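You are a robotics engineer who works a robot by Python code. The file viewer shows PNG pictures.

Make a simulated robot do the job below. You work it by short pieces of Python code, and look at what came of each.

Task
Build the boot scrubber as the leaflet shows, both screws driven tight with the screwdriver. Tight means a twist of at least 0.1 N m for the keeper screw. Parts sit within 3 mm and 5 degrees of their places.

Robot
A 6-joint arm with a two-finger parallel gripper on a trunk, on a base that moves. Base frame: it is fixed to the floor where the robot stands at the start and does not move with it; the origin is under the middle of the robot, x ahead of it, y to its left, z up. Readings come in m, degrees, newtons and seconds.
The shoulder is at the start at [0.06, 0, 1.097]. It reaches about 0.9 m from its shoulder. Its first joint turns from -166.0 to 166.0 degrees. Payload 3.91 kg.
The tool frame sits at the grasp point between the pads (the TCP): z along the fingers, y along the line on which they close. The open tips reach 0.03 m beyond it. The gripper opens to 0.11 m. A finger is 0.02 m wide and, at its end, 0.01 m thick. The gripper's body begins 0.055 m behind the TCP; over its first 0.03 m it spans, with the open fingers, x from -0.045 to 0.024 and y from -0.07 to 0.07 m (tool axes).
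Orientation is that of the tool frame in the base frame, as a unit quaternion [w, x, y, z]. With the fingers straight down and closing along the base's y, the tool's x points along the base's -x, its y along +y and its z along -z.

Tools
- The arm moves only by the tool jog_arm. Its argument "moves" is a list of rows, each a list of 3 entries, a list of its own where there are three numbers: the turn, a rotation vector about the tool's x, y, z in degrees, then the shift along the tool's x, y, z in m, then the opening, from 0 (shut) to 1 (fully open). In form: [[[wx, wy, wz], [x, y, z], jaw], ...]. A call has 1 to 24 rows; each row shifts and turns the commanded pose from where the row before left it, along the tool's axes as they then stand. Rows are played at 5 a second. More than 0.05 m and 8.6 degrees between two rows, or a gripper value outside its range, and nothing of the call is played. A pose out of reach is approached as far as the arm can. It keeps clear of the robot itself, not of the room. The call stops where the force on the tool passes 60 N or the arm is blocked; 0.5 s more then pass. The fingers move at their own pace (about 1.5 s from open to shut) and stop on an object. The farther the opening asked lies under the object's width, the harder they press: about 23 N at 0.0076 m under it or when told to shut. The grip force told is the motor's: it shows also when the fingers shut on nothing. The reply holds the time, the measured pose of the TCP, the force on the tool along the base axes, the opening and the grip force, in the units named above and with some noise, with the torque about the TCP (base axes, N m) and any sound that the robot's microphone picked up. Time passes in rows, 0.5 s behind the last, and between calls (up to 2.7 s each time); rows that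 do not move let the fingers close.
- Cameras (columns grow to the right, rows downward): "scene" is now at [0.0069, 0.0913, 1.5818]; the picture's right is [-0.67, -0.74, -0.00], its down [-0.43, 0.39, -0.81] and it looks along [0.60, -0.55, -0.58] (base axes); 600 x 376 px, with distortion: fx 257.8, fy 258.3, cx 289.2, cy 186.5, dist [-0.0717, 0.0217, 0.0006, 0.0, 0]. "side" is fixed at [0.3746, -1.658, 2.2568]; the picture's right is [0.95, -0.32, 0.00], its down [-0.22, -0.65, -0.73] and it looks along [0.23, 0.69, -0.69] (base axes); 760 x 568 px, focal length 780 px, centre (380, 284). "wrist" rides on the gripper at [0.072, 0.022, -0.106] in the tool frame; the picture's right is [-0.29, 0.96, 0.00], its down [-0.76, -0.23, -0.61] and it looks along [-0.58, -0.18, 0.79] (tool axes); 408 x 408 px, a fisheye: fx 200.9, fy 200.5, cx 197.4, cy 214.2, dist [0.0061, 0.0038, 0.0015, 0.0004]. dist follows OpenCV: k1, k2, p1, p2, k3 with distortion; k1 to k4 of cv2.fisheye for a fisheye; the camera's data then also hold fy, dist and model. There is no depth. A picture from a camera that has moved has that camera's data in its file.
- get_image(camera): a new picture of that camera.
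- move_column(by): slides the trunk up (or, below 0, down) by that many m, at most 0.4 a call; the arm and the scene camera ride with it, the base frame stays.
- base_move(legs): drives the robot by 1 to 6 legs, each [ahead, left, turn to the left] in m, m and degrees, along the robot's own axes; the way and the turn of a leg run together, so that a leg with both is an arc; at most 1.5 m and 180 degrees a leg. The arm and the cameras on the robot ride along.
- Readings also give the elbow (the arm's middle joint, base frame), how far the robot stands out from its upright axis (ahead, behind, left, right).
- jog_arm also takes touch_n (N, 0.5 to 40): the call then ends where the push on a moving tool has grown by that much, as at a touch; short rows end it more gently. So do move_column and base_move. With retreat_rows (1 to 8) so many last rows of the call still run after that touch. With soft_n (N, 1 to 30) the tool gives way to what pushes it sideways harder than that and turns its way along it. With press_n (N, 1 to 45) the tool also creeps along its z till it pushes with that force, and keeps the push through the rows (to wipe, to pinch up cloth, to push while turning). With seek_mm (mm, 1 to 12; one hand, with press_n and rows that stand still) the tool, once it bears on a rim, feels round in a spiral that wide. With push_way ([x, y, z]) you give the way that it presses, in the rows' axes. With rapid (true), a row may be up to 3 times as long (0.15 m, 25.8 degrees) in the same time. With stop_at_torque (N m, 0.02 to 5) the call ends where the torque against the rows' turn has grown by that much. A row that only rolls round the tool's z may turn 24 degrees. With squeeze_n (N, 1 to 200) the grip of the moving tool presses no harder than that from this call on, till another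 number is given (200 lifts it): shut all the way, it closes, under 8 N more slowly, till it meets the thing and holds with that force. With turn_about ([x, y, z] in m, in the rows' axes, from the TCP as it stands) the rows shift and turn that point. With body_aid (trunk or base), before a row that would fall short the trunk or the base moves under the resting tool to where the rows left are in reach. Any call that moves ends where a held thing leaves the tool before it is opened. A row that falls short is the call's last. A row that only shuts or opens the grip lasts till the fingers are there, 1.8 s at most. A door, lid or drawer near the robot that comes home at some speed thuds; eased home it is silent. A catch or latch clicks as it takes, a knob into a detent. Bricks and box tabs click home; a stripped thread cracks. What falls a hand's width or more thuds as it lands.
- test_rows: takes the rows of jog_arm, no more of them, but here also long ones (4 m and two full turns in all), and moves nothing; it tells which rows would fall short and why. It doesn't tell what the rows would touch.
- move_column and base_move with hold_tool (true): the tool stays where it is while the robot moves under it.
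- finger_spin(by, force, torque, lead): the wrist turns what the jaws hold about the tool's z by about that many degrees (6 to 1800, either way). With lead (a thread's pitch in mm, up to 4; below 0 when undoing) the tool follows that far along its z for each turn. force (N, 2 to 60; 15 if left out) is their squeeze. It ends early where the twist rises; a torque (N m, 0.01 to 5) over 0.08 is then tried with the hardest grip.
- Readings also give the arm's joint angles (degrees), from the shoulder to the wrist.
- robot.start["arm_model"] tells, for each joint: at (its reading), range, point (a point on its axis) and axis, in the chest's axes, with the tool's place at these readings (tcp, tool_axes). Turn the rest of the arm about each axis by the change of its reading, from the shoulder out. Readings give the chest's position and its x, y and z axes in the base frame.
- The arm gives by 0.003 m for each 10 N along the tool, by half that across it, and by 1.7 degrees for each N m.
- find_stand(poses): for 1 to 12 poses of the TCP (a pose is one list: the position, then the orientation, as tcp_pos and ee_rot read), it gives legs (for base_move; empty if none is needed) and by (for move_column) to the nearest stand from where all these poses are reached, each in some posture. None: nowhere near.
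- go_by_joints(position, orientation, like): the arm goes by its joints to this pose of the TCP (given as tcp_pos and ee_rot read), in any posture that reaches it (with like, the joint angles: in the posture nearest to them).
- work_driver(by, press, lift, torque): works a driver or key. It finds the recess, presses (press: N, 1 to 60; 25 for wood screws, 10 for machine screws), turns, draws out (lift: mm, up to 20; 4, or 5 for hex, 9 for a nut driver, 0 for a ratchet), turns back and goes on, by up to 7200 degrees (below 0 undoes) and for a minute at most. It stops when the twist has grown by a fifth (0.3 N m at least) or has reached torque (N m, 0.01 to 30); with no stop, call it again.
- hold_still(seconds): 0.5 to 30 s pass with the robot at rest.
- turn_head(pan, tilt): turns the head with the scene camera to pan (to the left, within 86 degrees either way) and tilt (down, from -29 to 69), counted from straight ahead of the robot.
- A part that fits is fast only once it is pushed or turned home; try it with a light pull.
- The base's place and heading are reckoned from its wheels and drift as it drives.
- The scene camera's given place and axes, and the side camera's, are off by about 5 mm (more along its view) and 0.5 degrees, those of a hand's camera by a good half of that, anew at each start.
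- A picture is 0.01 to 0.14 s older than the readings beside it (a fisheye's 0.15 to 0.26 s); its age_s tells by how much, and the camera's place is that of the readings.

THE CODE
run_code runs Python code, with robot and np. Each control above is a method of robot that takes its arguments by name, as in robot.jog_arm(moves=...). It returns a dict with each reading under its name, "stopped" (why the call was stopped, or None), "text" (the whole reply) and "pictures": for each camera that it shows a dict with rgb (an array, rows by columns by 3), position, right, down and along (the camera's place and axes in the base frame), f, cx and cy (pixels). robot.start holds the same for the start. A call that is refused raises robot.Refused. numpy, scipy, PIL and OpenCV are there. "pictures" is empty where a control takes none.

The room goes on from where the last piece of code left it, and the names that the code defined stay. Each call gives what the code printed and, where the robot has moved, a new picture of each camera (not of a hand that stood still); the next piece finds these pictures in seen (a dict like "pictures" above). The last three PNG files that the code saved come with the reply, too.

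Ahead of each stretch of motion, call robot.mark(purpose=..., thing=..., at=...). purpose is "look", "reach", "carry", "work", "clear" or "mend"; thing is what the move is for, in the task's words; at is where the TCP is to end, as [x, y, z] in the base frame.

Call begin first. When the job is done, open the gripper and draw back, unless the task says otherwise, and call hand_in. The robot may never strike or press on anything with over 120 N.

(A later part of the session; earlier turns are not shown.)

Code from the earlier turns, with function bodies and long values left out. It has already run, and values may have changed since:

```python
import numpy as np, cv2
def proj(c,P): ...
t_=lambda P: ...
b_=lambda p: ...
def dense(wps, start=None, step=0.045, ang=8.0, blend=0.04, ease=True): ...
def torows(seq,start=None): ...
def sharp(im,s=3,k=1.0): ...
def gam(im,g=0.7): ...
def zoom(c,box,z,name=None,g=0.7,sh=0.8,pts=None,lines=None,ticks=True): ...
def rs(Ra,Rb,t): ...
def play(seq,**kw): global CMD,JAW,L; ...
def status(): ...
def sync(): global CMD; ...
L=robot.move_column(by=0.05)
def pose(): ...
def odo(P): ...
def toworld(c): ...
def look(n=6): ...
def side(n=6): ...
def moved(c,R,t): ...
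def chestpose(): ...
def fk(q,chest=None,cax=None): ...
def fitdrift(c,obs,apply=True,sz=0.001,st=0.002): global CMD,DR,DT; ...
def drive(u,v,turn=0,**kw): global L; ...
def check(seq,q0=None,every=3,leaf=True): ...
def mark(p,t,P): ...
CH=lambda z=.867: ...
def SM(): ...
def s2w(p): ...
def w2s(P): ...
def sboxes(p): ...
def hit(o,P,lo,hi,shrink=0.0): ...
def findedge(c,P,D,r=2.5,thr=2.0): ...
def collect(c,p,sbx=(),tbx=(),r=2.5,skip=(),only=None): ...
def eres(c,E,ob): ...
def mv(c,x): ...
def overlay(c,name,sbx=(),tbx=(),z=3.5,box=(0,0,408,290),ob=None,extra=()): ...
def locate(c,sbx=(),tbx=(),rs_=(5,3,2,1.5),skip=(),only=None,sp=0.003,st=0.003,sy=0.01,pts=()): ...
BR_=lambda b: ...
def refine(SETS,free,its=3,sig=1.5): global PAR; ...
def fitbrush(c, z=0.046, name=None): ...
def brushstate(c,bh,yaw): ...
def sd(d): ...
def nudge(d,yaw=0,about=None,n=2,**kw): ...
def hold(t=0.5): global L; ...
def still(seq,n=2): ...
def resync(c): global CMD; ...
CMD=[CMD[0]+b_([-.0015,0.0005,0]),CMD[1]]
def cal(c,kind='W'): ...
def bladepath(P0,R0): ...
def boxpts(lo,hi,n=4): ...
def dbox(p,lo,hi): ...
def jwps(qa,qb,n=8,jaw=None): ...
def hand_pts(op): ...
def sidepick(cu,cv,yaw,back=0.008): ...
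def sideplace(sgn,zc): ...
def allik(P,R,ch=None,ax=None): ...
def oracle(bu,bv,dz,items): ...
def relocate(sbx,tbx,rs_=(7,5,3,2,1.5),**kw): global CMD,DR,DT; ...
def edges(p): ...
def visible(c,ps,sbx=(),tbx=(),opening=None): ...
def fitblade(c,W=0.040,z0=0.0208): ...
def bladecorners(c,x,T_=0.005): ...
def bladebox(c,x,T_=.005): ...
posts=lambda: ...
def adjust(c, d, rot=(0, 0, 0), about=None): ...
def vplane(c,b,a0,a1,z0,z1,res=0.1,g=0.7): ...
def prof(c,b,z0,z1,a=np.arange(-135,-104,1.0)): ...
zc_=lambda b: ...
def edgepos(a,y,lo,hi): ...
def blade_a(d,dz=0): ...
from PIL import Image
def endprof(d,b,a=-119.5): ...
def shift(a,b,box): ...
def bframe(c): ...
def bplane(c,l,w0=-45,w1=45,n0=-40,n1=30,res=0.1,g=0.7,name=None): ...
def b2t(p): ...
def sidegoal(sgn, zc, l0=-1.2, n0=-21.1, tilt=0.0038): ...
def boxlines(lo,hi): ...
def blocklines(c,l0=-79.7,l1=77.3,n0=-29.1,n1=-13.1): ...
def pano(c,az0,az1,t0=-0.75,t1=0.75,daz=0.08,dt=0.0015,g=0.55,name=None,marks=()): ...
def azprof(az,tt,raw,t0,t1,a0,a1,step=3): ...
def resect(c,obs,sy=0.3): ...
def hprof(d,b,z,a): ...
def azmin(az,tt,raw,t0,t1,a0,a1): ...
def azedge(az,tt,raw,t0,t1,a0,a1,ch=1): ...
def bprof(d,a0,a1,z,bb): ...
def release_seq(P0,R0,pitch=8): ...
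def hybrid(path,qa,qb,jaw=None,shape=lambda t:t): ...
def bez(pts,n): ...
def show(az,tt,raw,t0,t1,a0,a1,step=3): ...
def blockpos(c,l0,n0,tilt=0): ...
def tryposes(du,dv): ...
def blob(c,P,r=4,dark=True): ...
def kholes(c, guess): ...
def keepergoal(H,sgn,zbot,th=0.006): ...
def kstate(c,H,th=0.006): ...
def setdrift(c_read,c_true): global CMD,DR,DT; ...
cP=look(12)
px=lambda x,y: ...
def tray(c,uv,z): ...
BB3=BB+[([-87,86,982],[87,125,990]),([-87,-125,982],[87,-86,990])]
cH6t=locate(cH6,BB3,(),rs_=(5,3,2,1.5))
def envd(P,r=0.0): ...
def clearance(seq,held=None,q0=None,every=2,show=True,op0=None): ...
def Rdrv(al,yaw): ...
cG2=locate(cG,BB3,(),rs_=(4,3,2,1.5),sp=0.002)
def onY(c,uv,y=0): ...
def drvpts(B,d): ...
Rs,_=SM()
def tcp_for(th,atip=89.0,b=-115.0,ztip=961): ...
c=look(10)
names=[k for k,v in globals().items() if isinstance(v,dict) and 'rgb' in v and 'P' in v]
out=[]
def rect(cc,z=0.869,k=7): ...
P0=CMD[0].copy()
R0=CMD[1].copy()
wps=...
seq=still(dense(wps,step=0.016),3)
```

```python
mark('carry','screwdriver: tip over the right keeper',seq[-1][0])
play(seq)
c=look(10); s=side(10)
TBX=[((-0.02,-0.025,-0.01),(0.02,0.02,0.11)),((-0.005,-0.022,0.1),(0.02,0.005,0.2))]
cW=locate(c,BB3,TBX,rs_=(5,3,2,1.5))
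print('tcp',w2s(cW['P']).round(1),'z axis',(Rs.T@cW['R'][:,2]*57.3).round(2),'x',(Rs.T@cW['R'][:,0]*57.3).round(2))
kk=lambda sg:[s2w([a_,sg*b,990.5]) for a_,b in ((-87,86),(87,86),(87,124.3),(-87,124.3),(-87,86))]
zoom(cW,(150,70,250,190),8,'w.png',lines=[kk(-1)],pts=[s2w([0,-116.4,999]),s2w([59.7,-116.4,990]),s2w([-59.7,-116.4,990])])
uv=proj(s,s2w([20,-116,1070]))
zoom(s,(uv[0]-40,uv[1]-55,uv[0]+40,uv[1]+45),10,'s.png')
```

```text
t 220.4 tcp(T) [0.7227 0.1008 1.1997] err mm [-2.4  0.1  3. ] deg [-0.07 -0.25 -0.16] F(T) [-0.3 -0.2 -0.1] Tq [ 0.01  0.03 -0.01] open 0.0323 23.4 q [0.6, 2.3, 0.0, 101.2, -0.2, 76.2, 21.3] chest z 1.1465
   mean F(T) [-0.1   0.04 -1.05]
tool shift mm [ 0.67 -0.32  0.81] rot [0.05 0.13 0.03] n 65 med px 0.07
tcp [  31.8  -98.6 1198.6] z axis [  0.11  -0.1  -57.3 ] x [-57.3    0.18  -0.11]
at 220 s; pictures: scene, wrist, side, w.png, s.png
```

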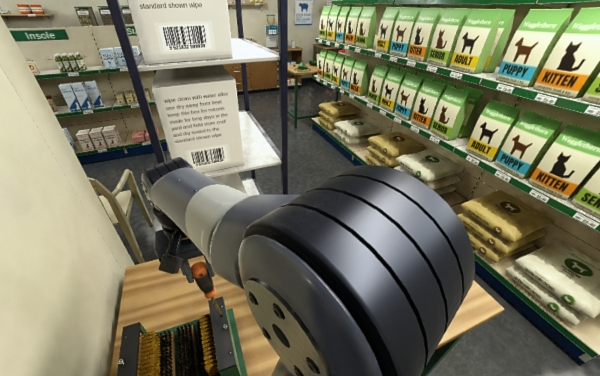

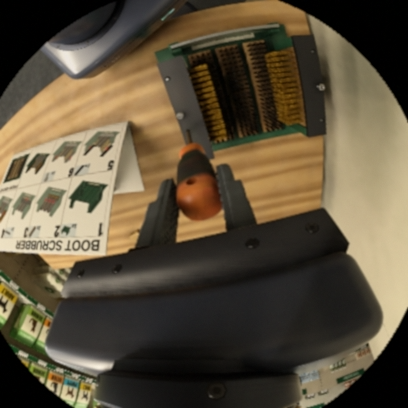

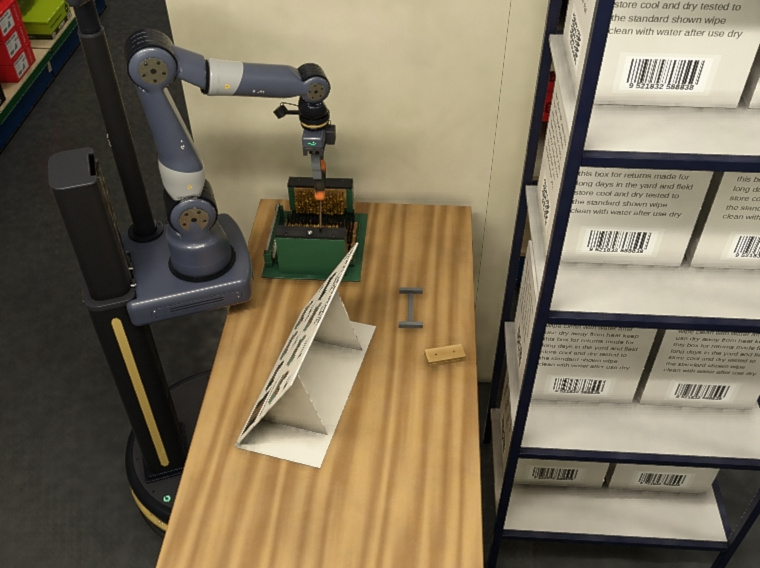

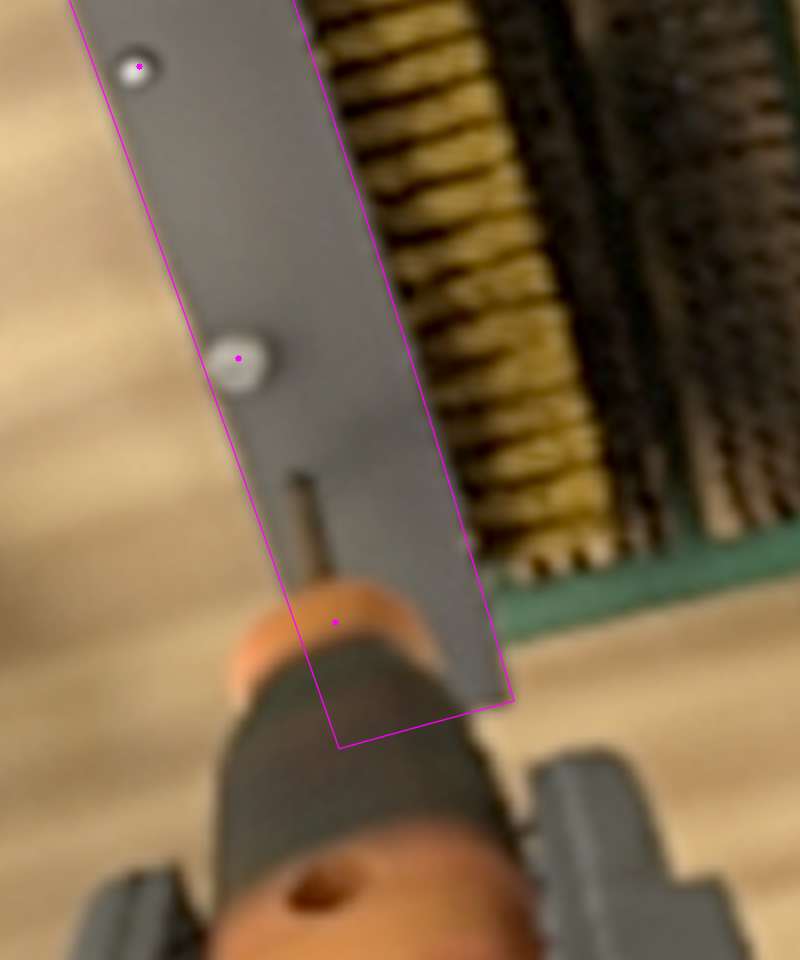

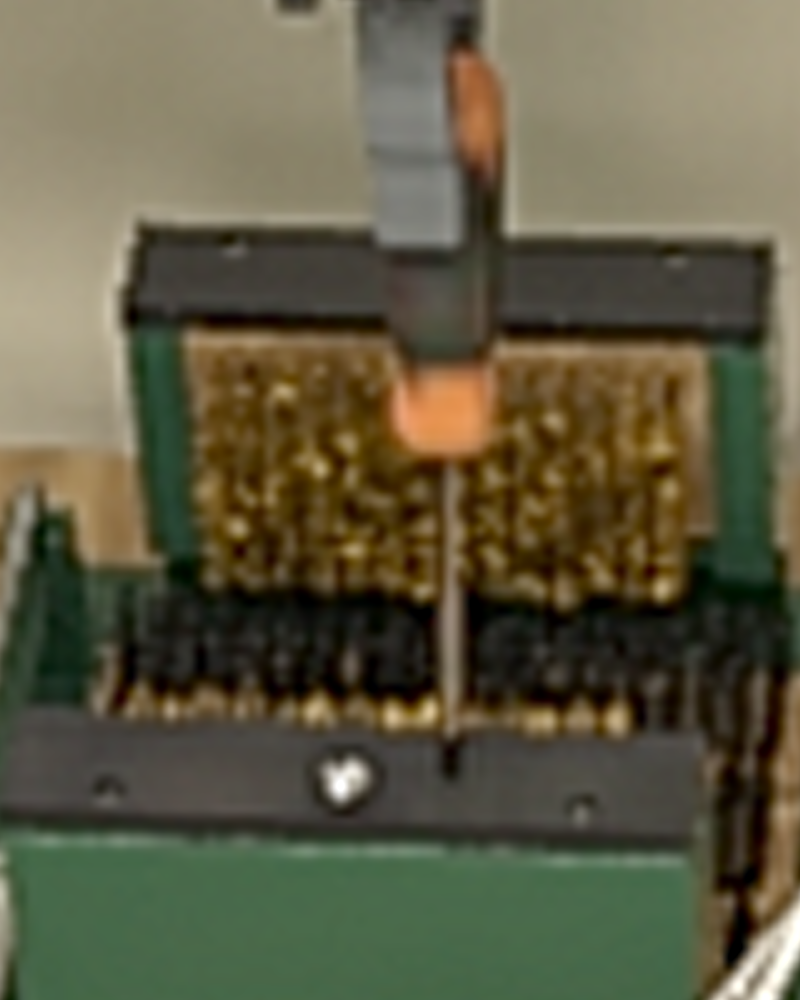

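```python
tipuv=(150+302/8,70+478/8)
o=np.round([uv[0]-40,uv[1]-55])
for z in (194,197,200,203): 
    p=tray(cW,tipuv,z*1e-3); Pw=cW['P']+cW['R']@p*1e-3; print(p.round(1),w2s(Pw).round(1), ((proj(s,Pw)-o)*10).round())
print([((proj(s,s2w(p))-o)*10).round() for p in ([87,-124.3,990],[87,-85,990],[0,-116.4,999],[59.7,-116.4,990],[-59.7,-116.4,990])])
```

```text
[  6.9 -12.8 194. ] [  25.2 -111.7 1004.6] [444. 751.]
[  6.2 -13.1 197. ] [  25.9 -112.  1001.6] [447. 761.]
[  5.6 -13.4 200. ] [  26.5 -112.4  998.6] [451. 771.]
[  5.  -13.8 203. ] [  27.2 -112.7  995.6] [454. 781.]
[array([688., 837.]), array([703., 736.]), array([343., 776.]), array([582., 813.]), array([110., 795.])]
at 220 s; pictures: none, as the robot has not moved
```

```python
resync(cW)
P0=CMD[0].copy(); R0=CMD[1].copy()
seq=[(P0+sd(d),R0,0) for d in ([0,-2,-2],[0,-3,-4.5],[0,-3,-6.5],[0,-3,-8.5],[0,-3,-10.5],[0,-3,-12.5])]
mark('work','screwdriver: stand its tip on the keeper to take a deeper hold',seq[3][0])
play(seq,touch_n=2.5)
print(L['stopped'])
c=look(8)
cX_=locate(c,BB3,TBX,rs_=(5,3,2,1.5))
print('tcp',w2s(cX_['P']).round(1),'z axis',(Rs.T@cX_['R'][:,2]*57.3).round(2))
zoom(cX_,(150,70,250,190),8,'w.png',lines=[kk(-1)])
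```

```text
t 221.7 tcp(T) [0.7206 0.099  1.1937] err mm [-3.5  0.3  0. ] deg [-0.17 -0.29  0.02] F(T) [ 0.1 -0.7  0.9] Tq [-0.02 -0.01  0.  ] open 0.0323 22.7 q [0.9, 2.5, 0.0, 101.9, -0.3, 75.3, 21.1] chest z 1.1465
   >> ["stopped in row 4: the force on the tool changed by as much as was asked; the commanded pose now lies on the row's line, as far along as the tool got"]
stopped in row 4: the force on the tool changed by as much as was asked; the commanded pose now lies on the row's line, as far along as the tool got
tool shift mm [ 0.84 -0.42  0.84] rot [-0.04  0.12  0.03] n 63 med px 0.08
tcp [  32.6 -101.1 1193.3] z axis [  0.11  -0.3  -57.3 ]
at 222 s; pictures: scene, wrist, side, w.png
```

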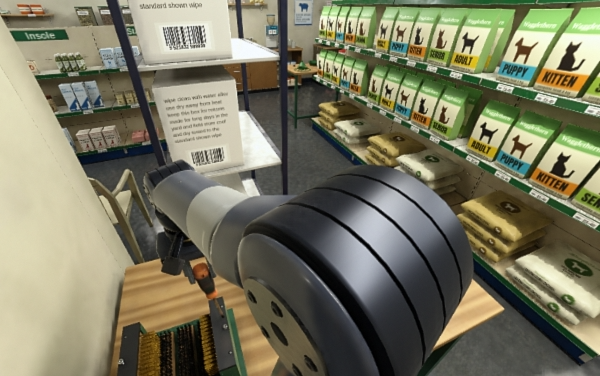

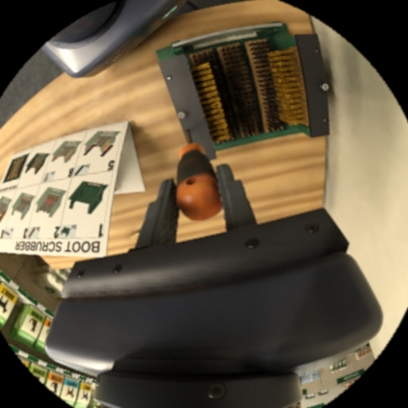

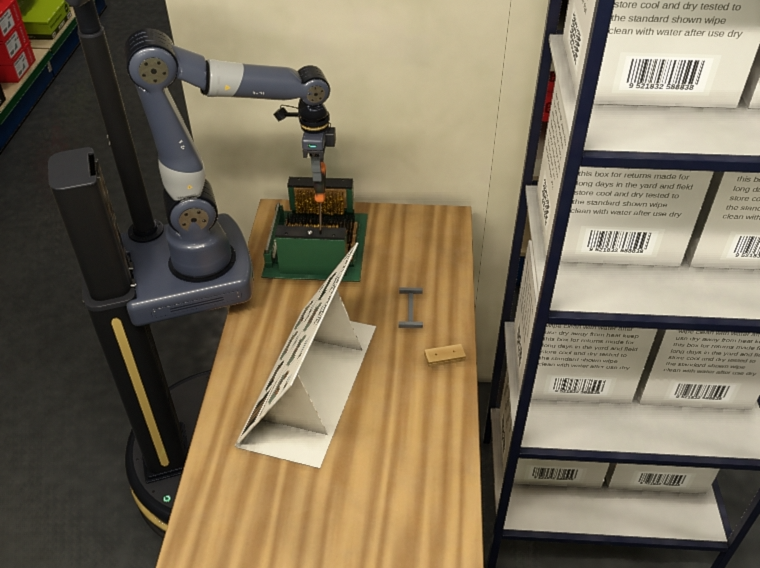

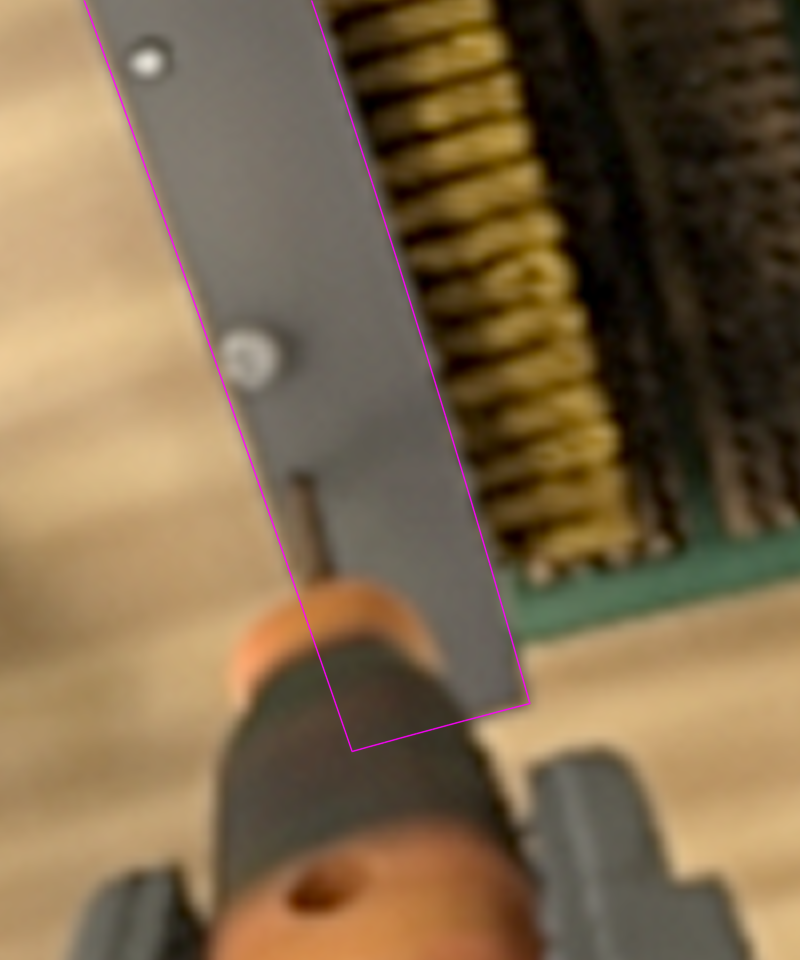

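```python
resync(cX_)
P0=CMD[0].copy(); R0=CMD[1].copy()
seq=[(P0+sd(d),R0,0) for d in ([0,0,-0.5],[0,0,-2],[-0.8,-1.8,-5],[-2,-4.5,-7.5],[-3.3,-7.3,-10],[-4.5,-10,-12.5],[-5.5,-12.3,-15],[-5.8,-13.2,-18])]
mark('work','screwdriver: slide the fingers down its handle',P0+sd([-6,-13.5,-32]))
play(seq,touch_n=16,squeeze_n=4)
c=look(8); s=side(8)
TBX=[((-0.02,-0.025,-0.04),(0.02,0.02,0.10)),((-0.008,-0.015,0.07),(0.012,0.008,0.2))]
cX_=locate(c,BB3,TBX,rs_=(5,3,2,1.5))
print('tcp',w2s(cX_['P']).round(1),'z axis',(Rs.T@cX_['R'][:,2]*57.3).round(2))
zoom(cX_,(150,90,250,240),7,'w.png',lines=[kk(-1),[cX_['P']+cX_['R']@np.array([0,0,z]) for z in (0.08,0.185)]])
uv=proj(s,s2w([20,-116,1070]))
zoom(s,(uv[0]-40,uv[1]-55,uv[0]+40,uv[1]+45),10,'s.png')
```

```text
t 224.0 tcp(T) [0.7168 0.0848 1.1763] err mm [-2.1 -1.2  1. ] deg [-0.05 -0.54  0.11] F(T) [ 0.5 -0.4  5.1] Tq [-0.03  0.06  0.02] open 0.0319 3.4 q [3.0, 2.0, 0.0, 105.5, -0.5, 72.1, 18.9] chest z 1.1462
tool shift mm [ 0.05 -1.25 -0.2 ] rot [ 0.01 -0.02  0.03] n 68 med px 0.09
tcp [  26.2 -115.5 1176.3] z axis [  0.5   -0.29 -57.3 ]
at 224 s; pictures: scene, wrist, side, w.png, s.png
```

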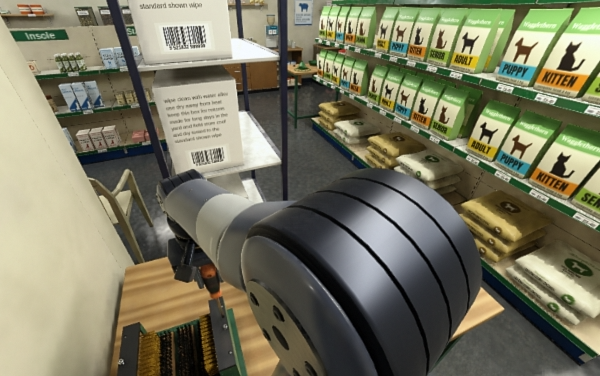

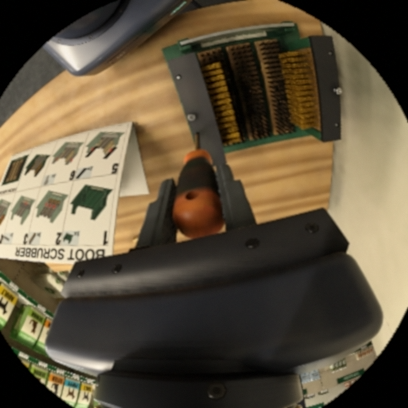

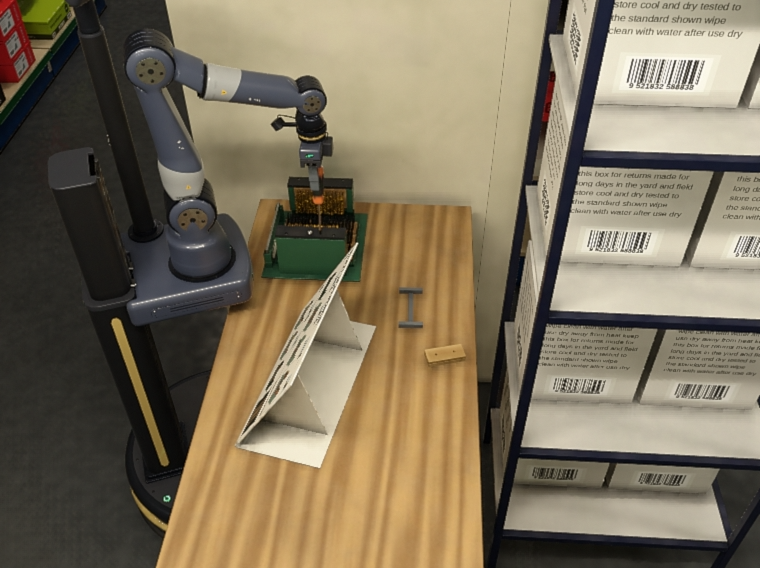

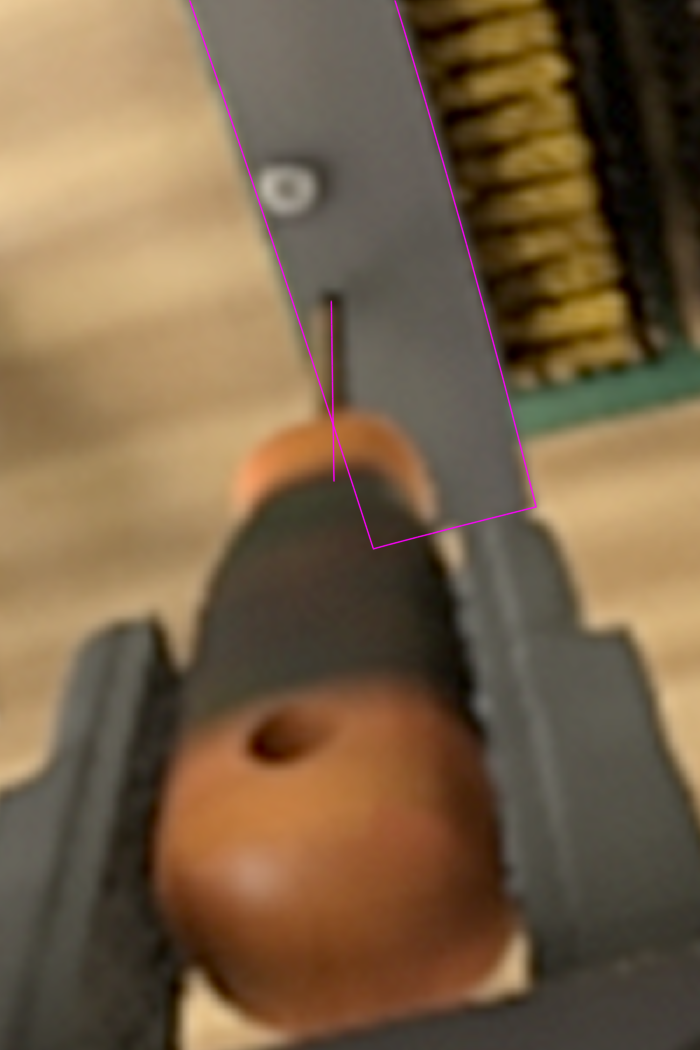

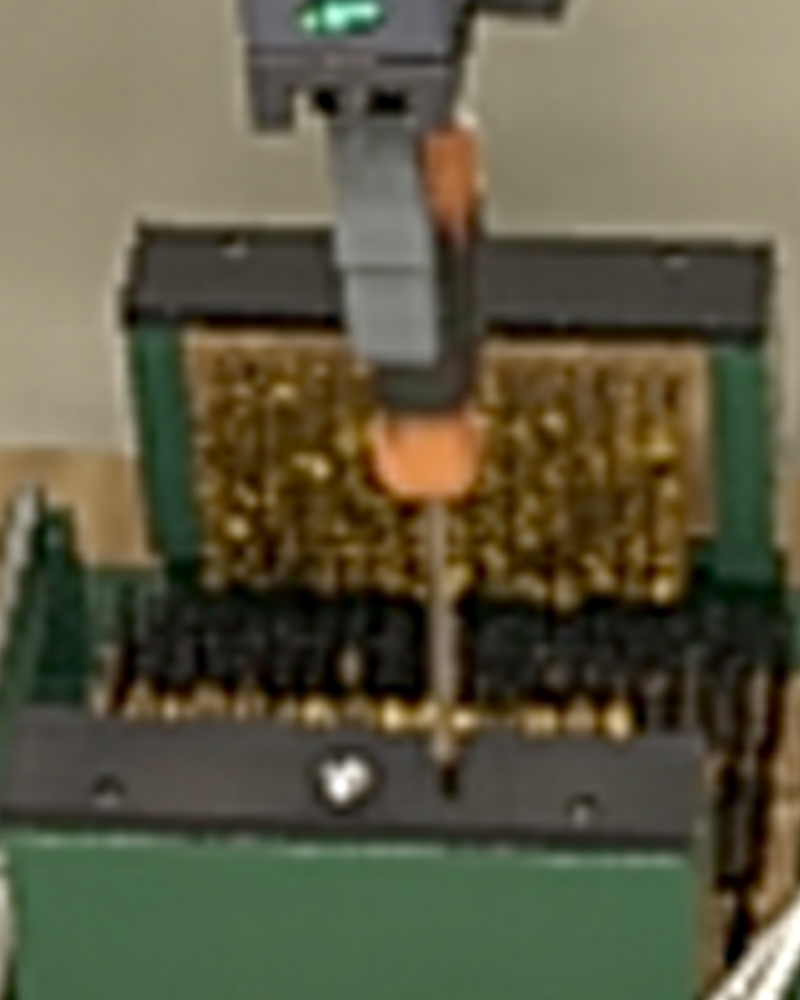

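```python
def circ(cc,z,r,x=0,y=0): return [cc['P']+cc['R']@(np.array([x+r*np.cos(t),y+r*np.sin(t),z])*1e-3) for t in np.linspace(0,6.3,30)]
zoom(cX_,(150,110,250,250),7,'w.png',lines=[circ(cX_,3,16),circ(cX_,80,13.5),circ(cX_,-8,15.5)])
ax=lambda cc,x=0,y=0:[cc['P']+cc['R']@(np.array([x,y,z])*1e-3) for z in (-55,186)]
zoom(s,(uv[0]-25,uv[1]-55,uv[0]+25,uv[1]+35),12,'s.png',lines=[ax(cX_),[cX_['P']+cX_['R']@(np.array(p)*1e-3) for p in ([10,-27,-50],[10,-27,30],[-10,-27,30],[-10,-27,-50])]])
```

```text
at 224 s; pictures: w.png, s.png
```

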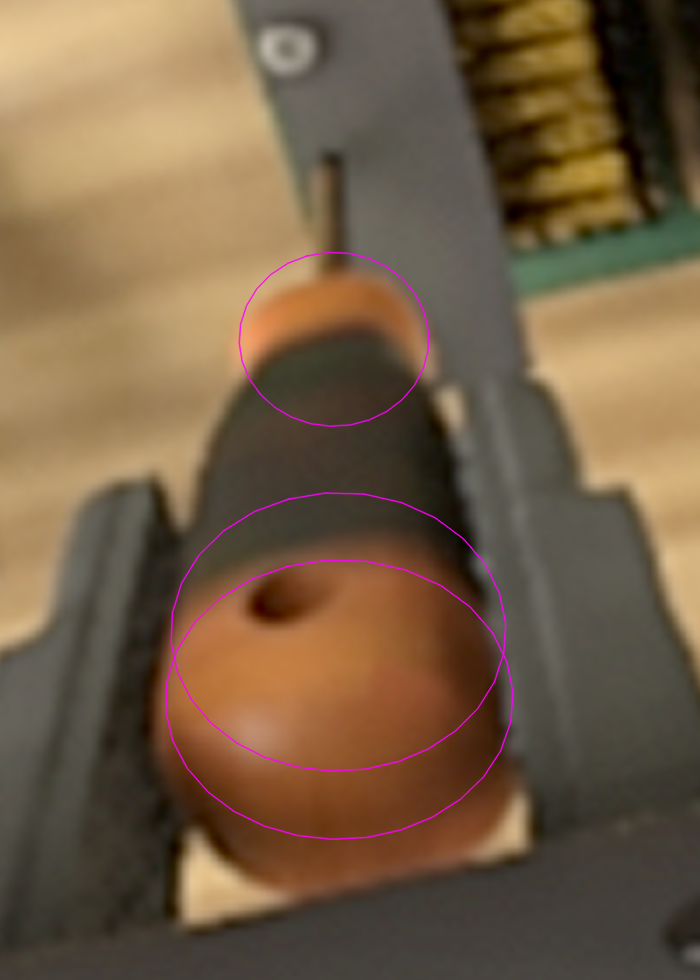

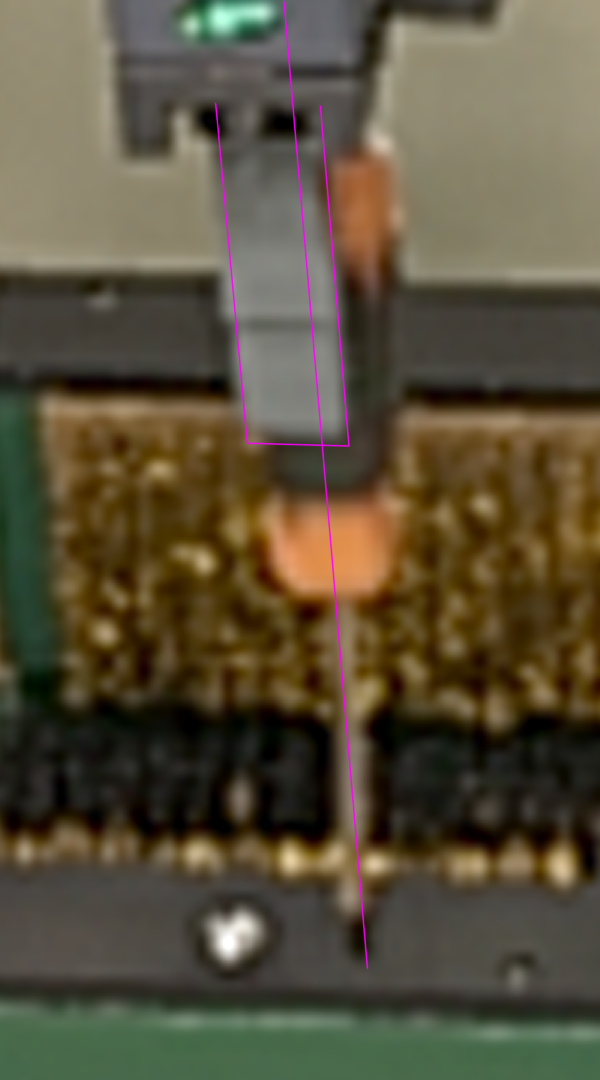

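```python
resync(cX_)
tipW=cX_['P']+cX_['R']@np.array([0,0,0.1858])
P1,R1=adjust(cX_,[0,0,-13],rot=(0.25,0.4,0),about=tipW)
print(w2s(P1),w2s(tipW))
seq=dense([(P1,R1,0)],step=0.004)
play(seq,touch_n=14)
play([(CMD[0],CMD[1],0)]*4,squeeze_n=200)
c=look(8); s=side(8)
cX_=locate(c,BB3,TBX,rs_=(5,3,2,1.5))
print('tcp',w2s(cX_['P']).round(1),'z axis',(Rs.T@cX_['R'][:,2]*57.3).round(2))
ax=lambda cc,x=0,y=0,z1=173:[cc['P']+cc['R']@(np.array([x,y,z])*1e-3) for z in (-55,z1)]
zoom(cX_,(150,100,250,250),7,'w.png',lines=[kk(-1),ax(cX_)])
zoom(s,(uv[0]-25,uv[1]-55,uv[0]+25,uv[1]+35),12,'s.png',lines=[ax(cX_),[cX_['P']+cX_['R']@(np.array(p)*1e-3) for p in ([10,-27,-50],[10,-27,30],[-10,-27,30],[-10,-27,-50])]])
```

```text
[  27.5333 -116.3054 1163.3529] [  27.8582 -116.4511  990.556 ]
t 225.2 tcp(T) [0.7165 0.0851 1.1737] err mm [-2.2  0.4 -0.2] deg [ 0.11 -0.23 -0.02] F(T) [-0.1  0.3 -0.8] Tq [-0.03 -0.    0.01] open 0.0319 3.8 q [3.2, 2.2, 0.0, 105.9, -0.2, 71.4, 18.6] chest z 1.1461
   >> ["stopped in row 4: the force on the tool changed by as much as was asked; the commanded pose now lies on the row's line, as far along as the tool got"]
t 226.2 tcp(T) [0.7163 0.0855 1.175 ] err mm [-2.4  0.8  1.1] deg [-0.   -0.25 -0.02] F(T) [-0.8  0.4  0.1] Tq [ 0.01 -0.04  0.03] open 0.0317 22.0 q [3.1, 2.1, 0.0, 105.9, -0.2, 71.6, 18.7] chest z 1.1462
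   mean F(T) [-0.    0.19 -0.7 ]
tool shift mm [ 0.83 -0.93 -0.44] rot [-0.03  0.03  0.02] n 65 med px 0.1
tcp [  26.6 -114.9 1173.9] z axis [  0.38  -0.1  -57.29]
at 226 s; pictures: scene, wrist, side, w.png, s.png
```

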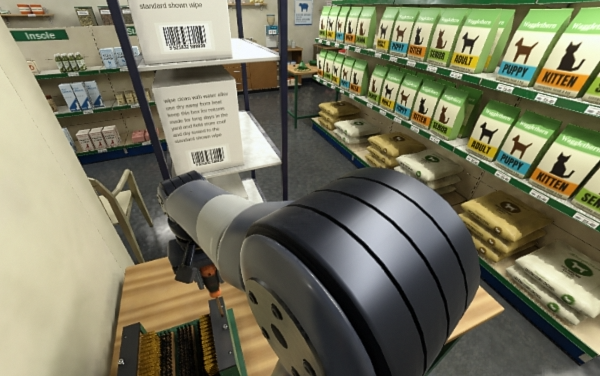

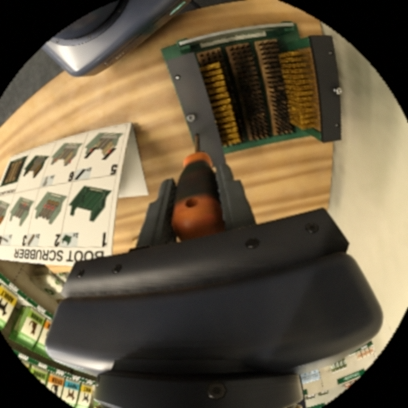

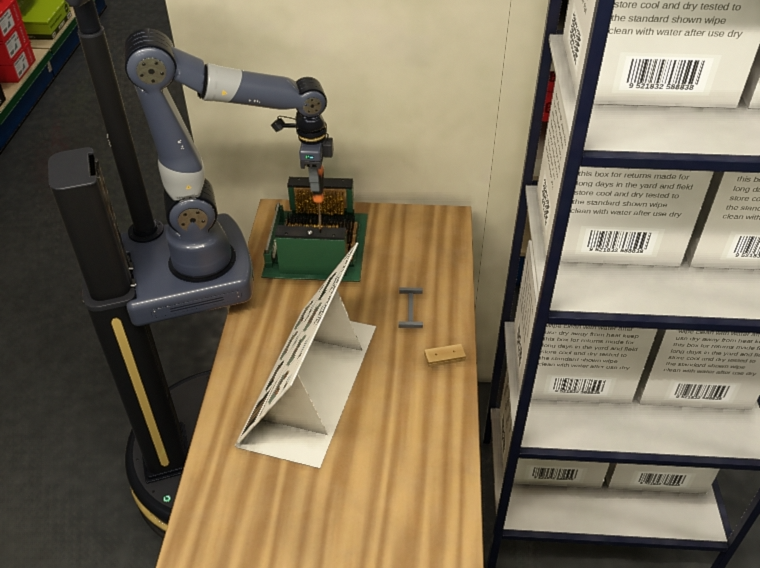

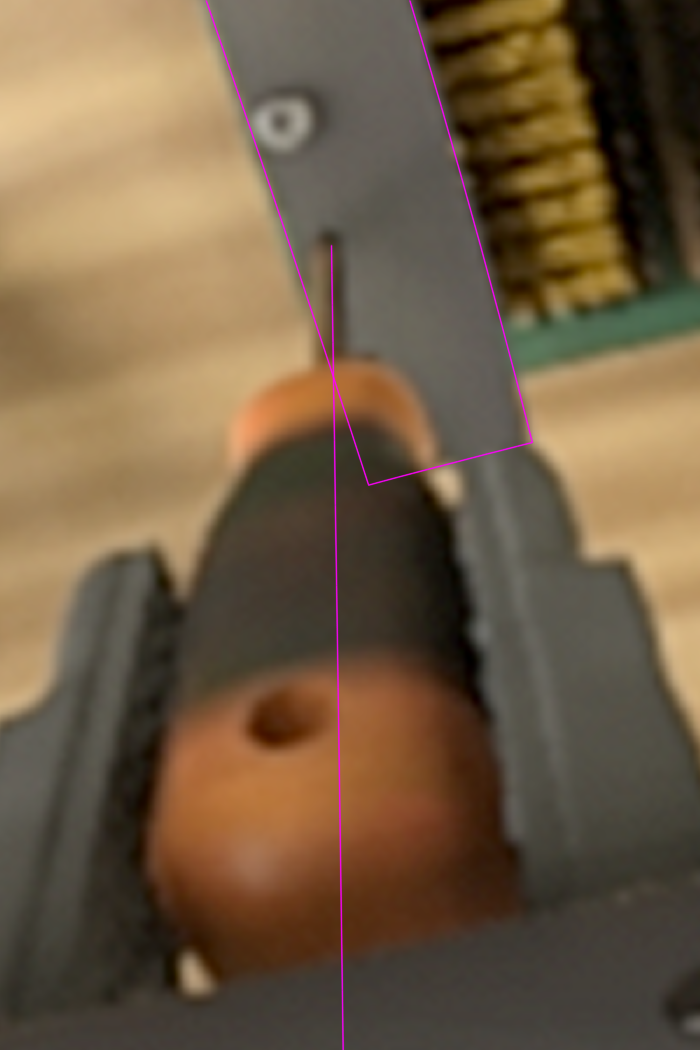

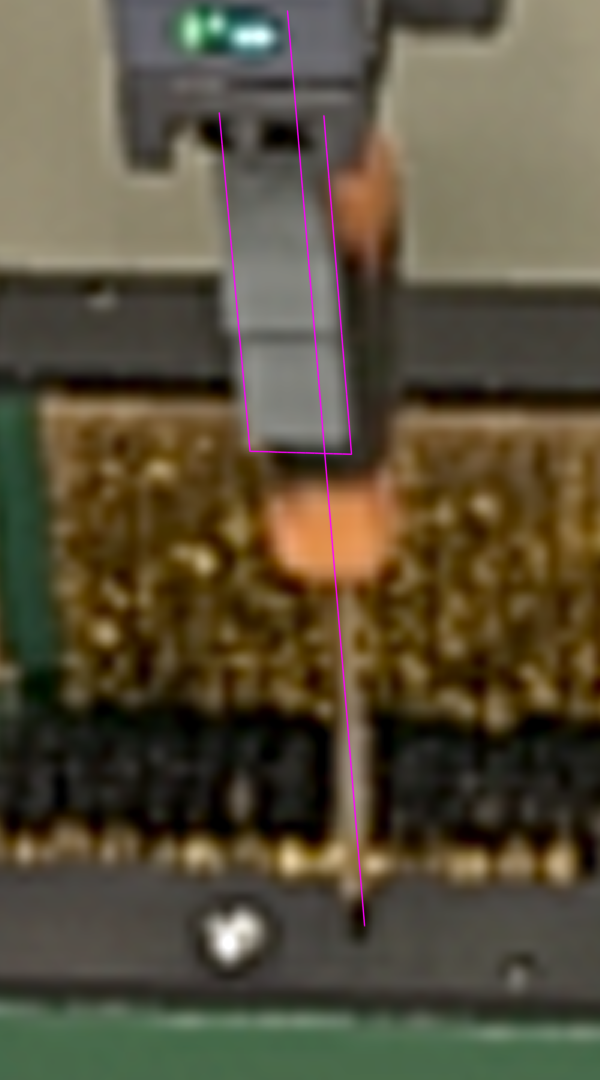

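```python
print([l for l in L['text'].split('\n') if 'allow' in l])
TIPZ=0.178
def tipof(cc): return cc['P']+cc['R']@np.array([0.0,-0.0003,TIPZ])
print('tip',w2s(tipof(cX_)).round(1))
resync(cX_)
t0=w2s(tipof(cX_))
d=np.array([0,-116.4,1006.5])-t0
P1,R1=adjust(cX_,d,rot=(0.1,0.35,0),about=tipof(cX_))
P0=CMD[0].copy(); R0=CMD[1].copy()
wps=[(P0+sd([-1,0,7]),R0,0),(P0+sd([-9,-0.3,12]),rs(R0,R1,.5),0),(P1,R1,0)]
seq=still(dense(wps,step=0.009),3)
mark('carry','screwdriver: tip over the right screw',P1)
play(seq)
c=look(12); s=side(12)
cY=locate(c,BB3,TBX,rs_=(5,3,2,1.5))
print('tcp',w2s(cY['P']).round(1),'z axis',(Rs.T@cY['R'][:,2]*57.3).round(2),'tip',w2s(tipof(cY)).round(1))
zoom(cY,(177,112,217,162),20,'w.png',pts=[tipof(cY),s2w([0,-116.4,999])])
uv=proj(s,s2w([0,-116,1010]))
zoom(s,(uv[0]-18,uv[1]-22,uv[0]+18,uv[1]+18),22,'s.png',pts=[tipof(cY),s2w([0,-116.4,999])])
```

```text
["joints allow a turn about the tool's z of: [150.0, -190.0]"]
tip [  27.8 -115.5  995.9]
t 227.9 tcp(T) [0.6906 0.0844 1.1854] err mm [-1.5 -0.   0.9] deg [ 0.02 -0.08 -0.1 ] F(T) [-0.4  0.6 -0.8] Tq [-0.01  0.01 -0.02] open 0.0317 22.2 q [1.8, -2.5, 0.0, 108.0, 0.1, 74.4, 19.9] chest z 1.1462
   mean F(T) [ 0.23  0.04 -1.22]
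tool shift mm [2.62 0.12 1.63] rot [-0.05  0.11  0.04] n 84 med px 0.11
tcp [   1.7 -115.3 1185.9] z axis [ -0.27  -0.09 -57.3 ] tip [   0.8 -115.9 1007.9]
at 228 s; pictures: scene, wrist, side, w.png, s.png
```

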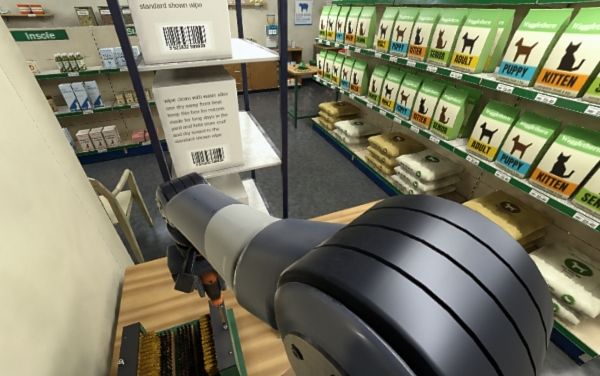

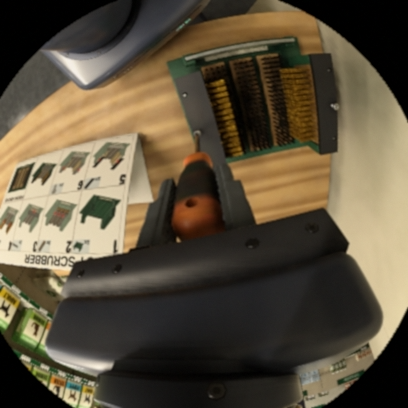

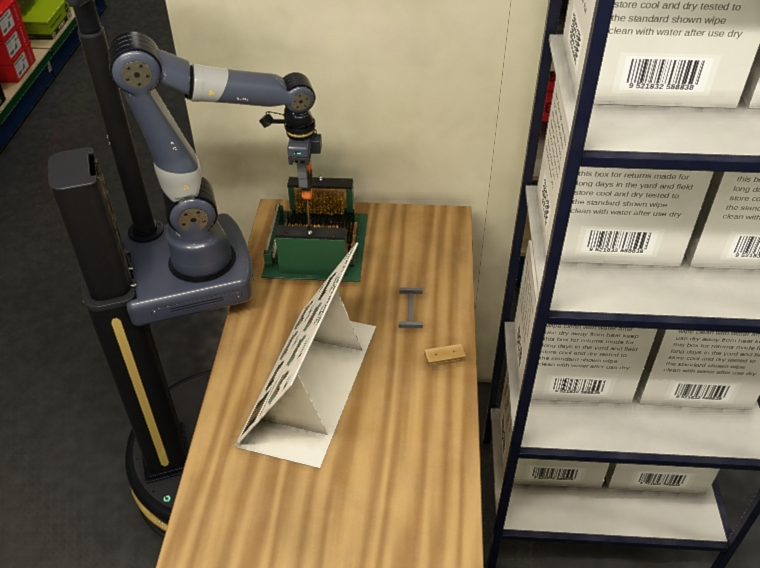

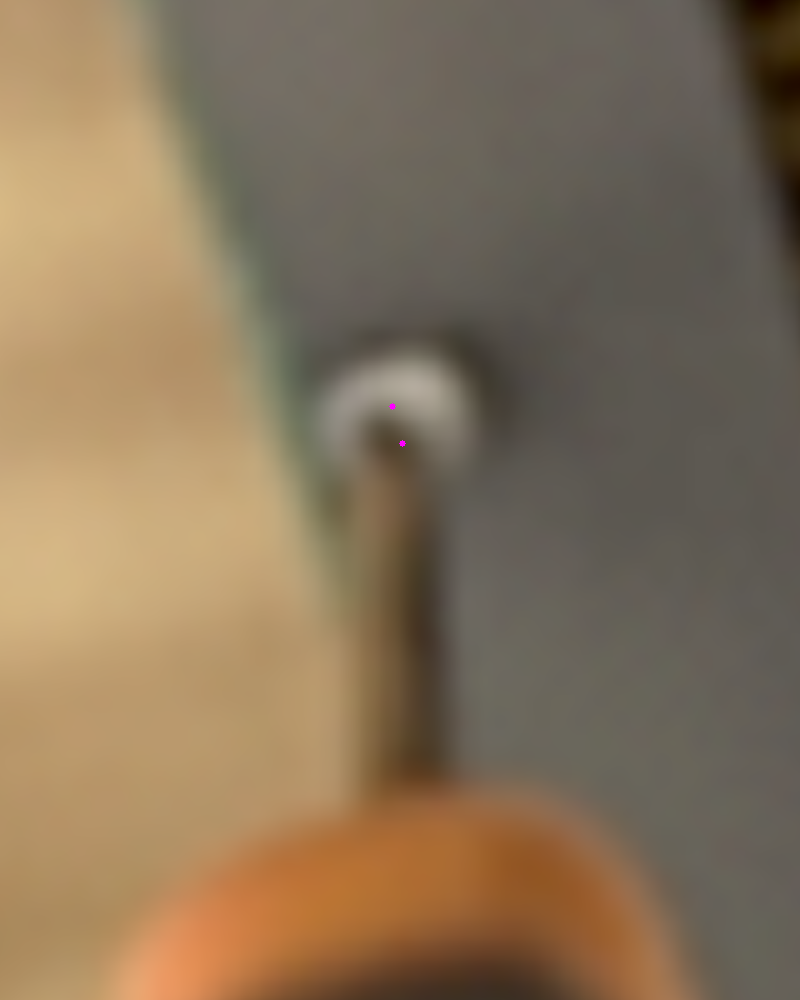

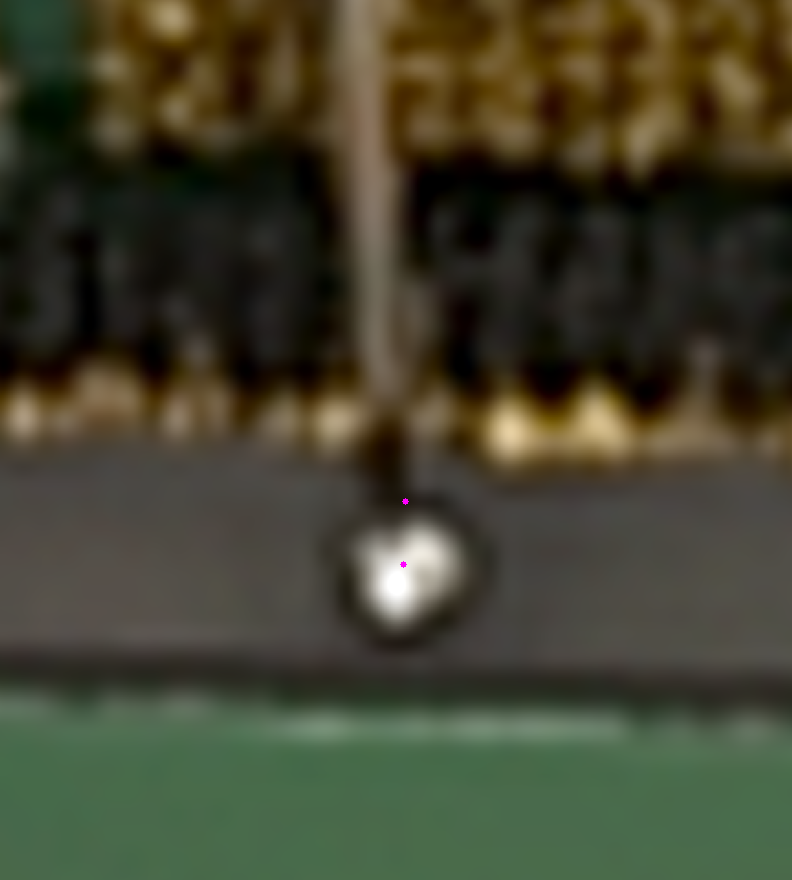

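```python
cY0=cY; sY0=s
mark('work','right keeper screw: drive it tight with the screwdriver',s2w([0,-116.4,1169]))
L=robot.work_driver(by=3600,press=20,lift=4,torque=0.2)
sync(); print(L['text'])
c=look(10); s=side(10)
zoom(c,(150,90,250,240),7,'w.png')
zoom(s,(uv[0]-40,uv[1]-75,uv[0]+40,uv[1]+25),10,'s.png')
```

```text
time_s: 289.7
tcp_pos: [0.6666, -0.1808, 1.1785]
ee_rot: [0.001, 0.899, 0.437, -0.005]
contact_force: [-0.3, -0.4, -0.3]
wrist_torque: [-0.05, 0.03, -0.05]
opening: 0.0317
gripper_force: 22.2
joint angles: [1.9, -1.8, 0.0, 108.5, -0.3, 73.8, 126.1]
elbow: [0.3563, -0.1682, 1.51]
trunk travel left (down, up): [-0.587, 0.003]
robot x, y, heading: [0.3356, -0.1699, -0.2]
stands out: [0.418, 0.296, 0.296, 0.296]
chest position: [0.3368, -0.1689, 1.1462]
chest axes: [[1.0, -0.0027, -0.0001], [0.0027, 1.0, -0.0004], [0.0001, 0.0004, 1.0]]
head pan, tilt: [-42.4, 35.7]
turned: 808.0
at 290 s; pictures: scene, wrist, side, w.png, s.png
```

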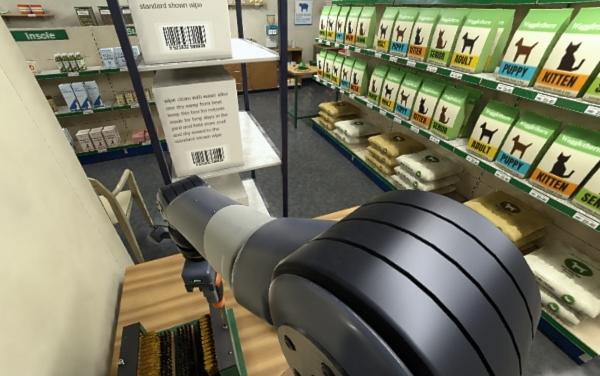

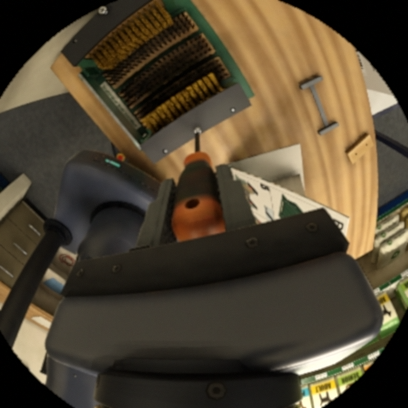

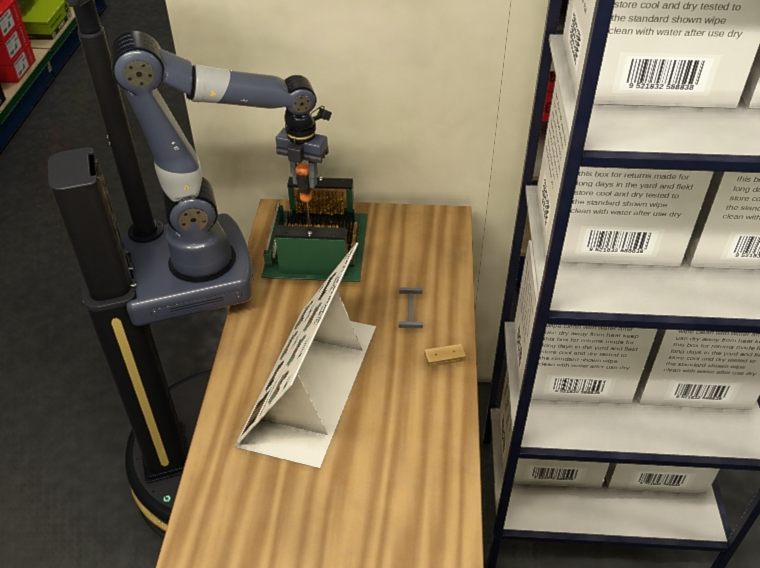

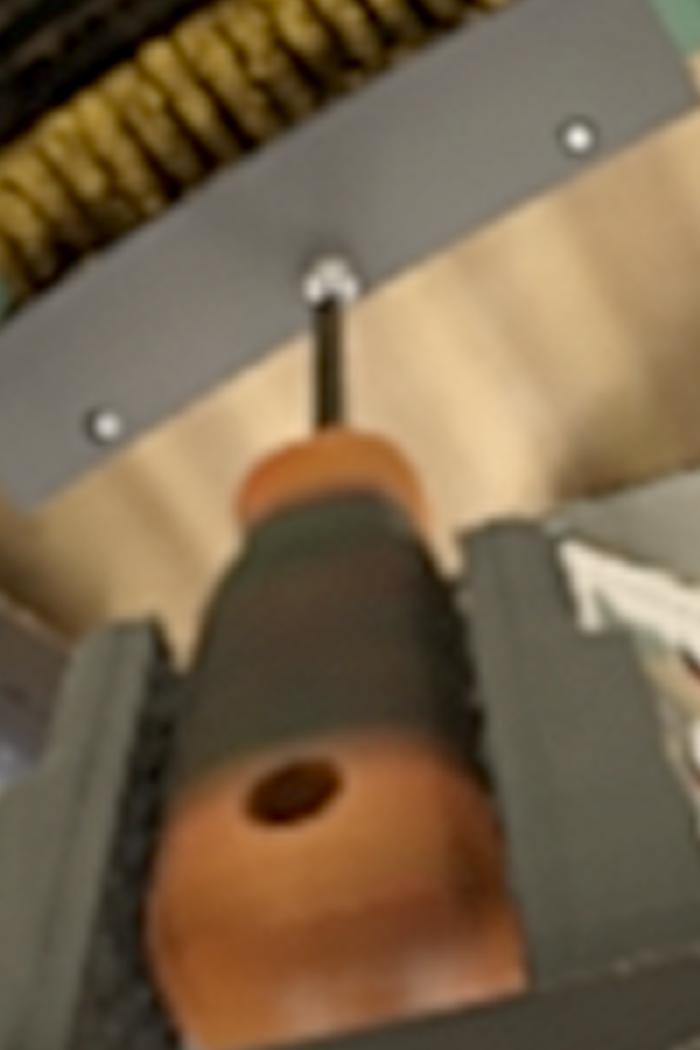

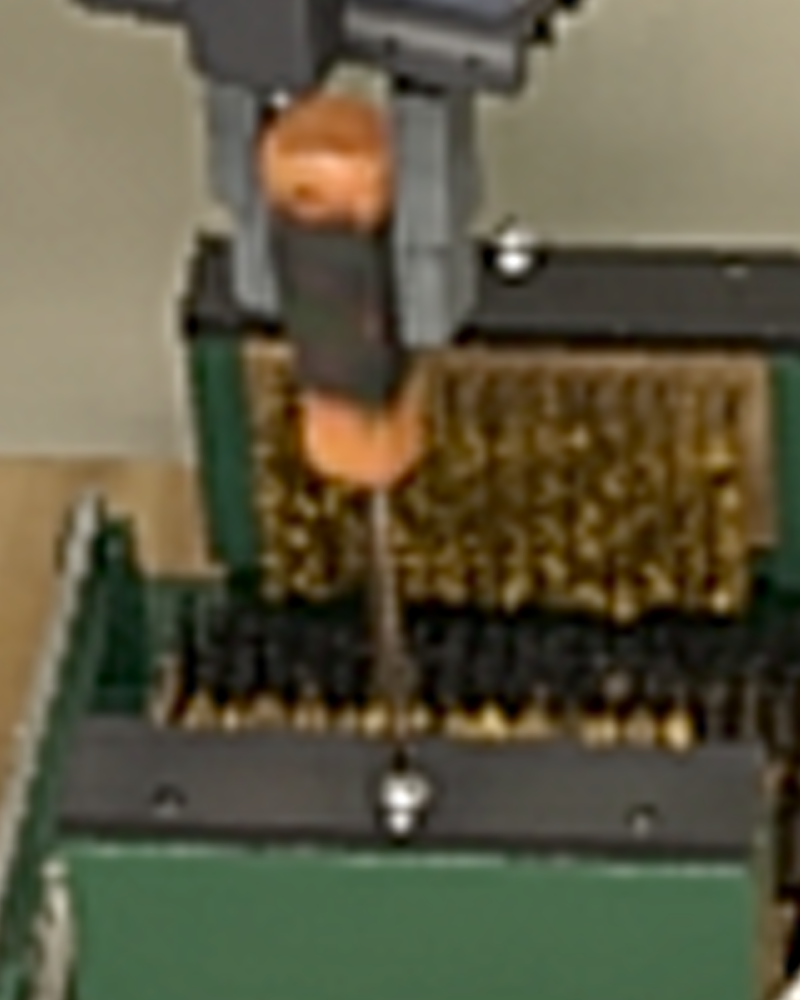

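```python
cY=locate(c,BB3,TBX,rs_=(5,3,2,1.5))
print('tcp',w2s(cY['P']).round(1),'z axis',(Rs.T@cY['R'][:,2]*57.3).round(2),'tip',w2s(tipof(cY)).round(1))
pts=[s2w([0,-116.4,z]) for z in (990.5,995,1000)]
A=zoom(sY0,(uv[0]-12,uv[1]-12,uv[0]+12,uv[1]+16),20,None,pts=pts,sh=0.4).img
B=zoom(s,(uv[0]-12,uv[1]-12,uv[0]+12,uv[1]+16),20,None,pts=pts,sh=0.4).img
Image.fromarray(np.concatenate([A,B],1)).save('s.png')
zoom(cY,(177,112,217,162),20,'w.png',pts=[tipof(cY)]+pts)
```

```text
tool shift mm [-1.13  2.75  0.8 ] rot [-0.1   0.42 -0.18] n 30 med px 0.11
tcp [  -0.9 -117.5 1179.5] z axis [ -0.8   -0.51 -57.3 ] tip [  -3.7 -119.  1001.5]
at 290 s; pictures: s.png, w.png
```

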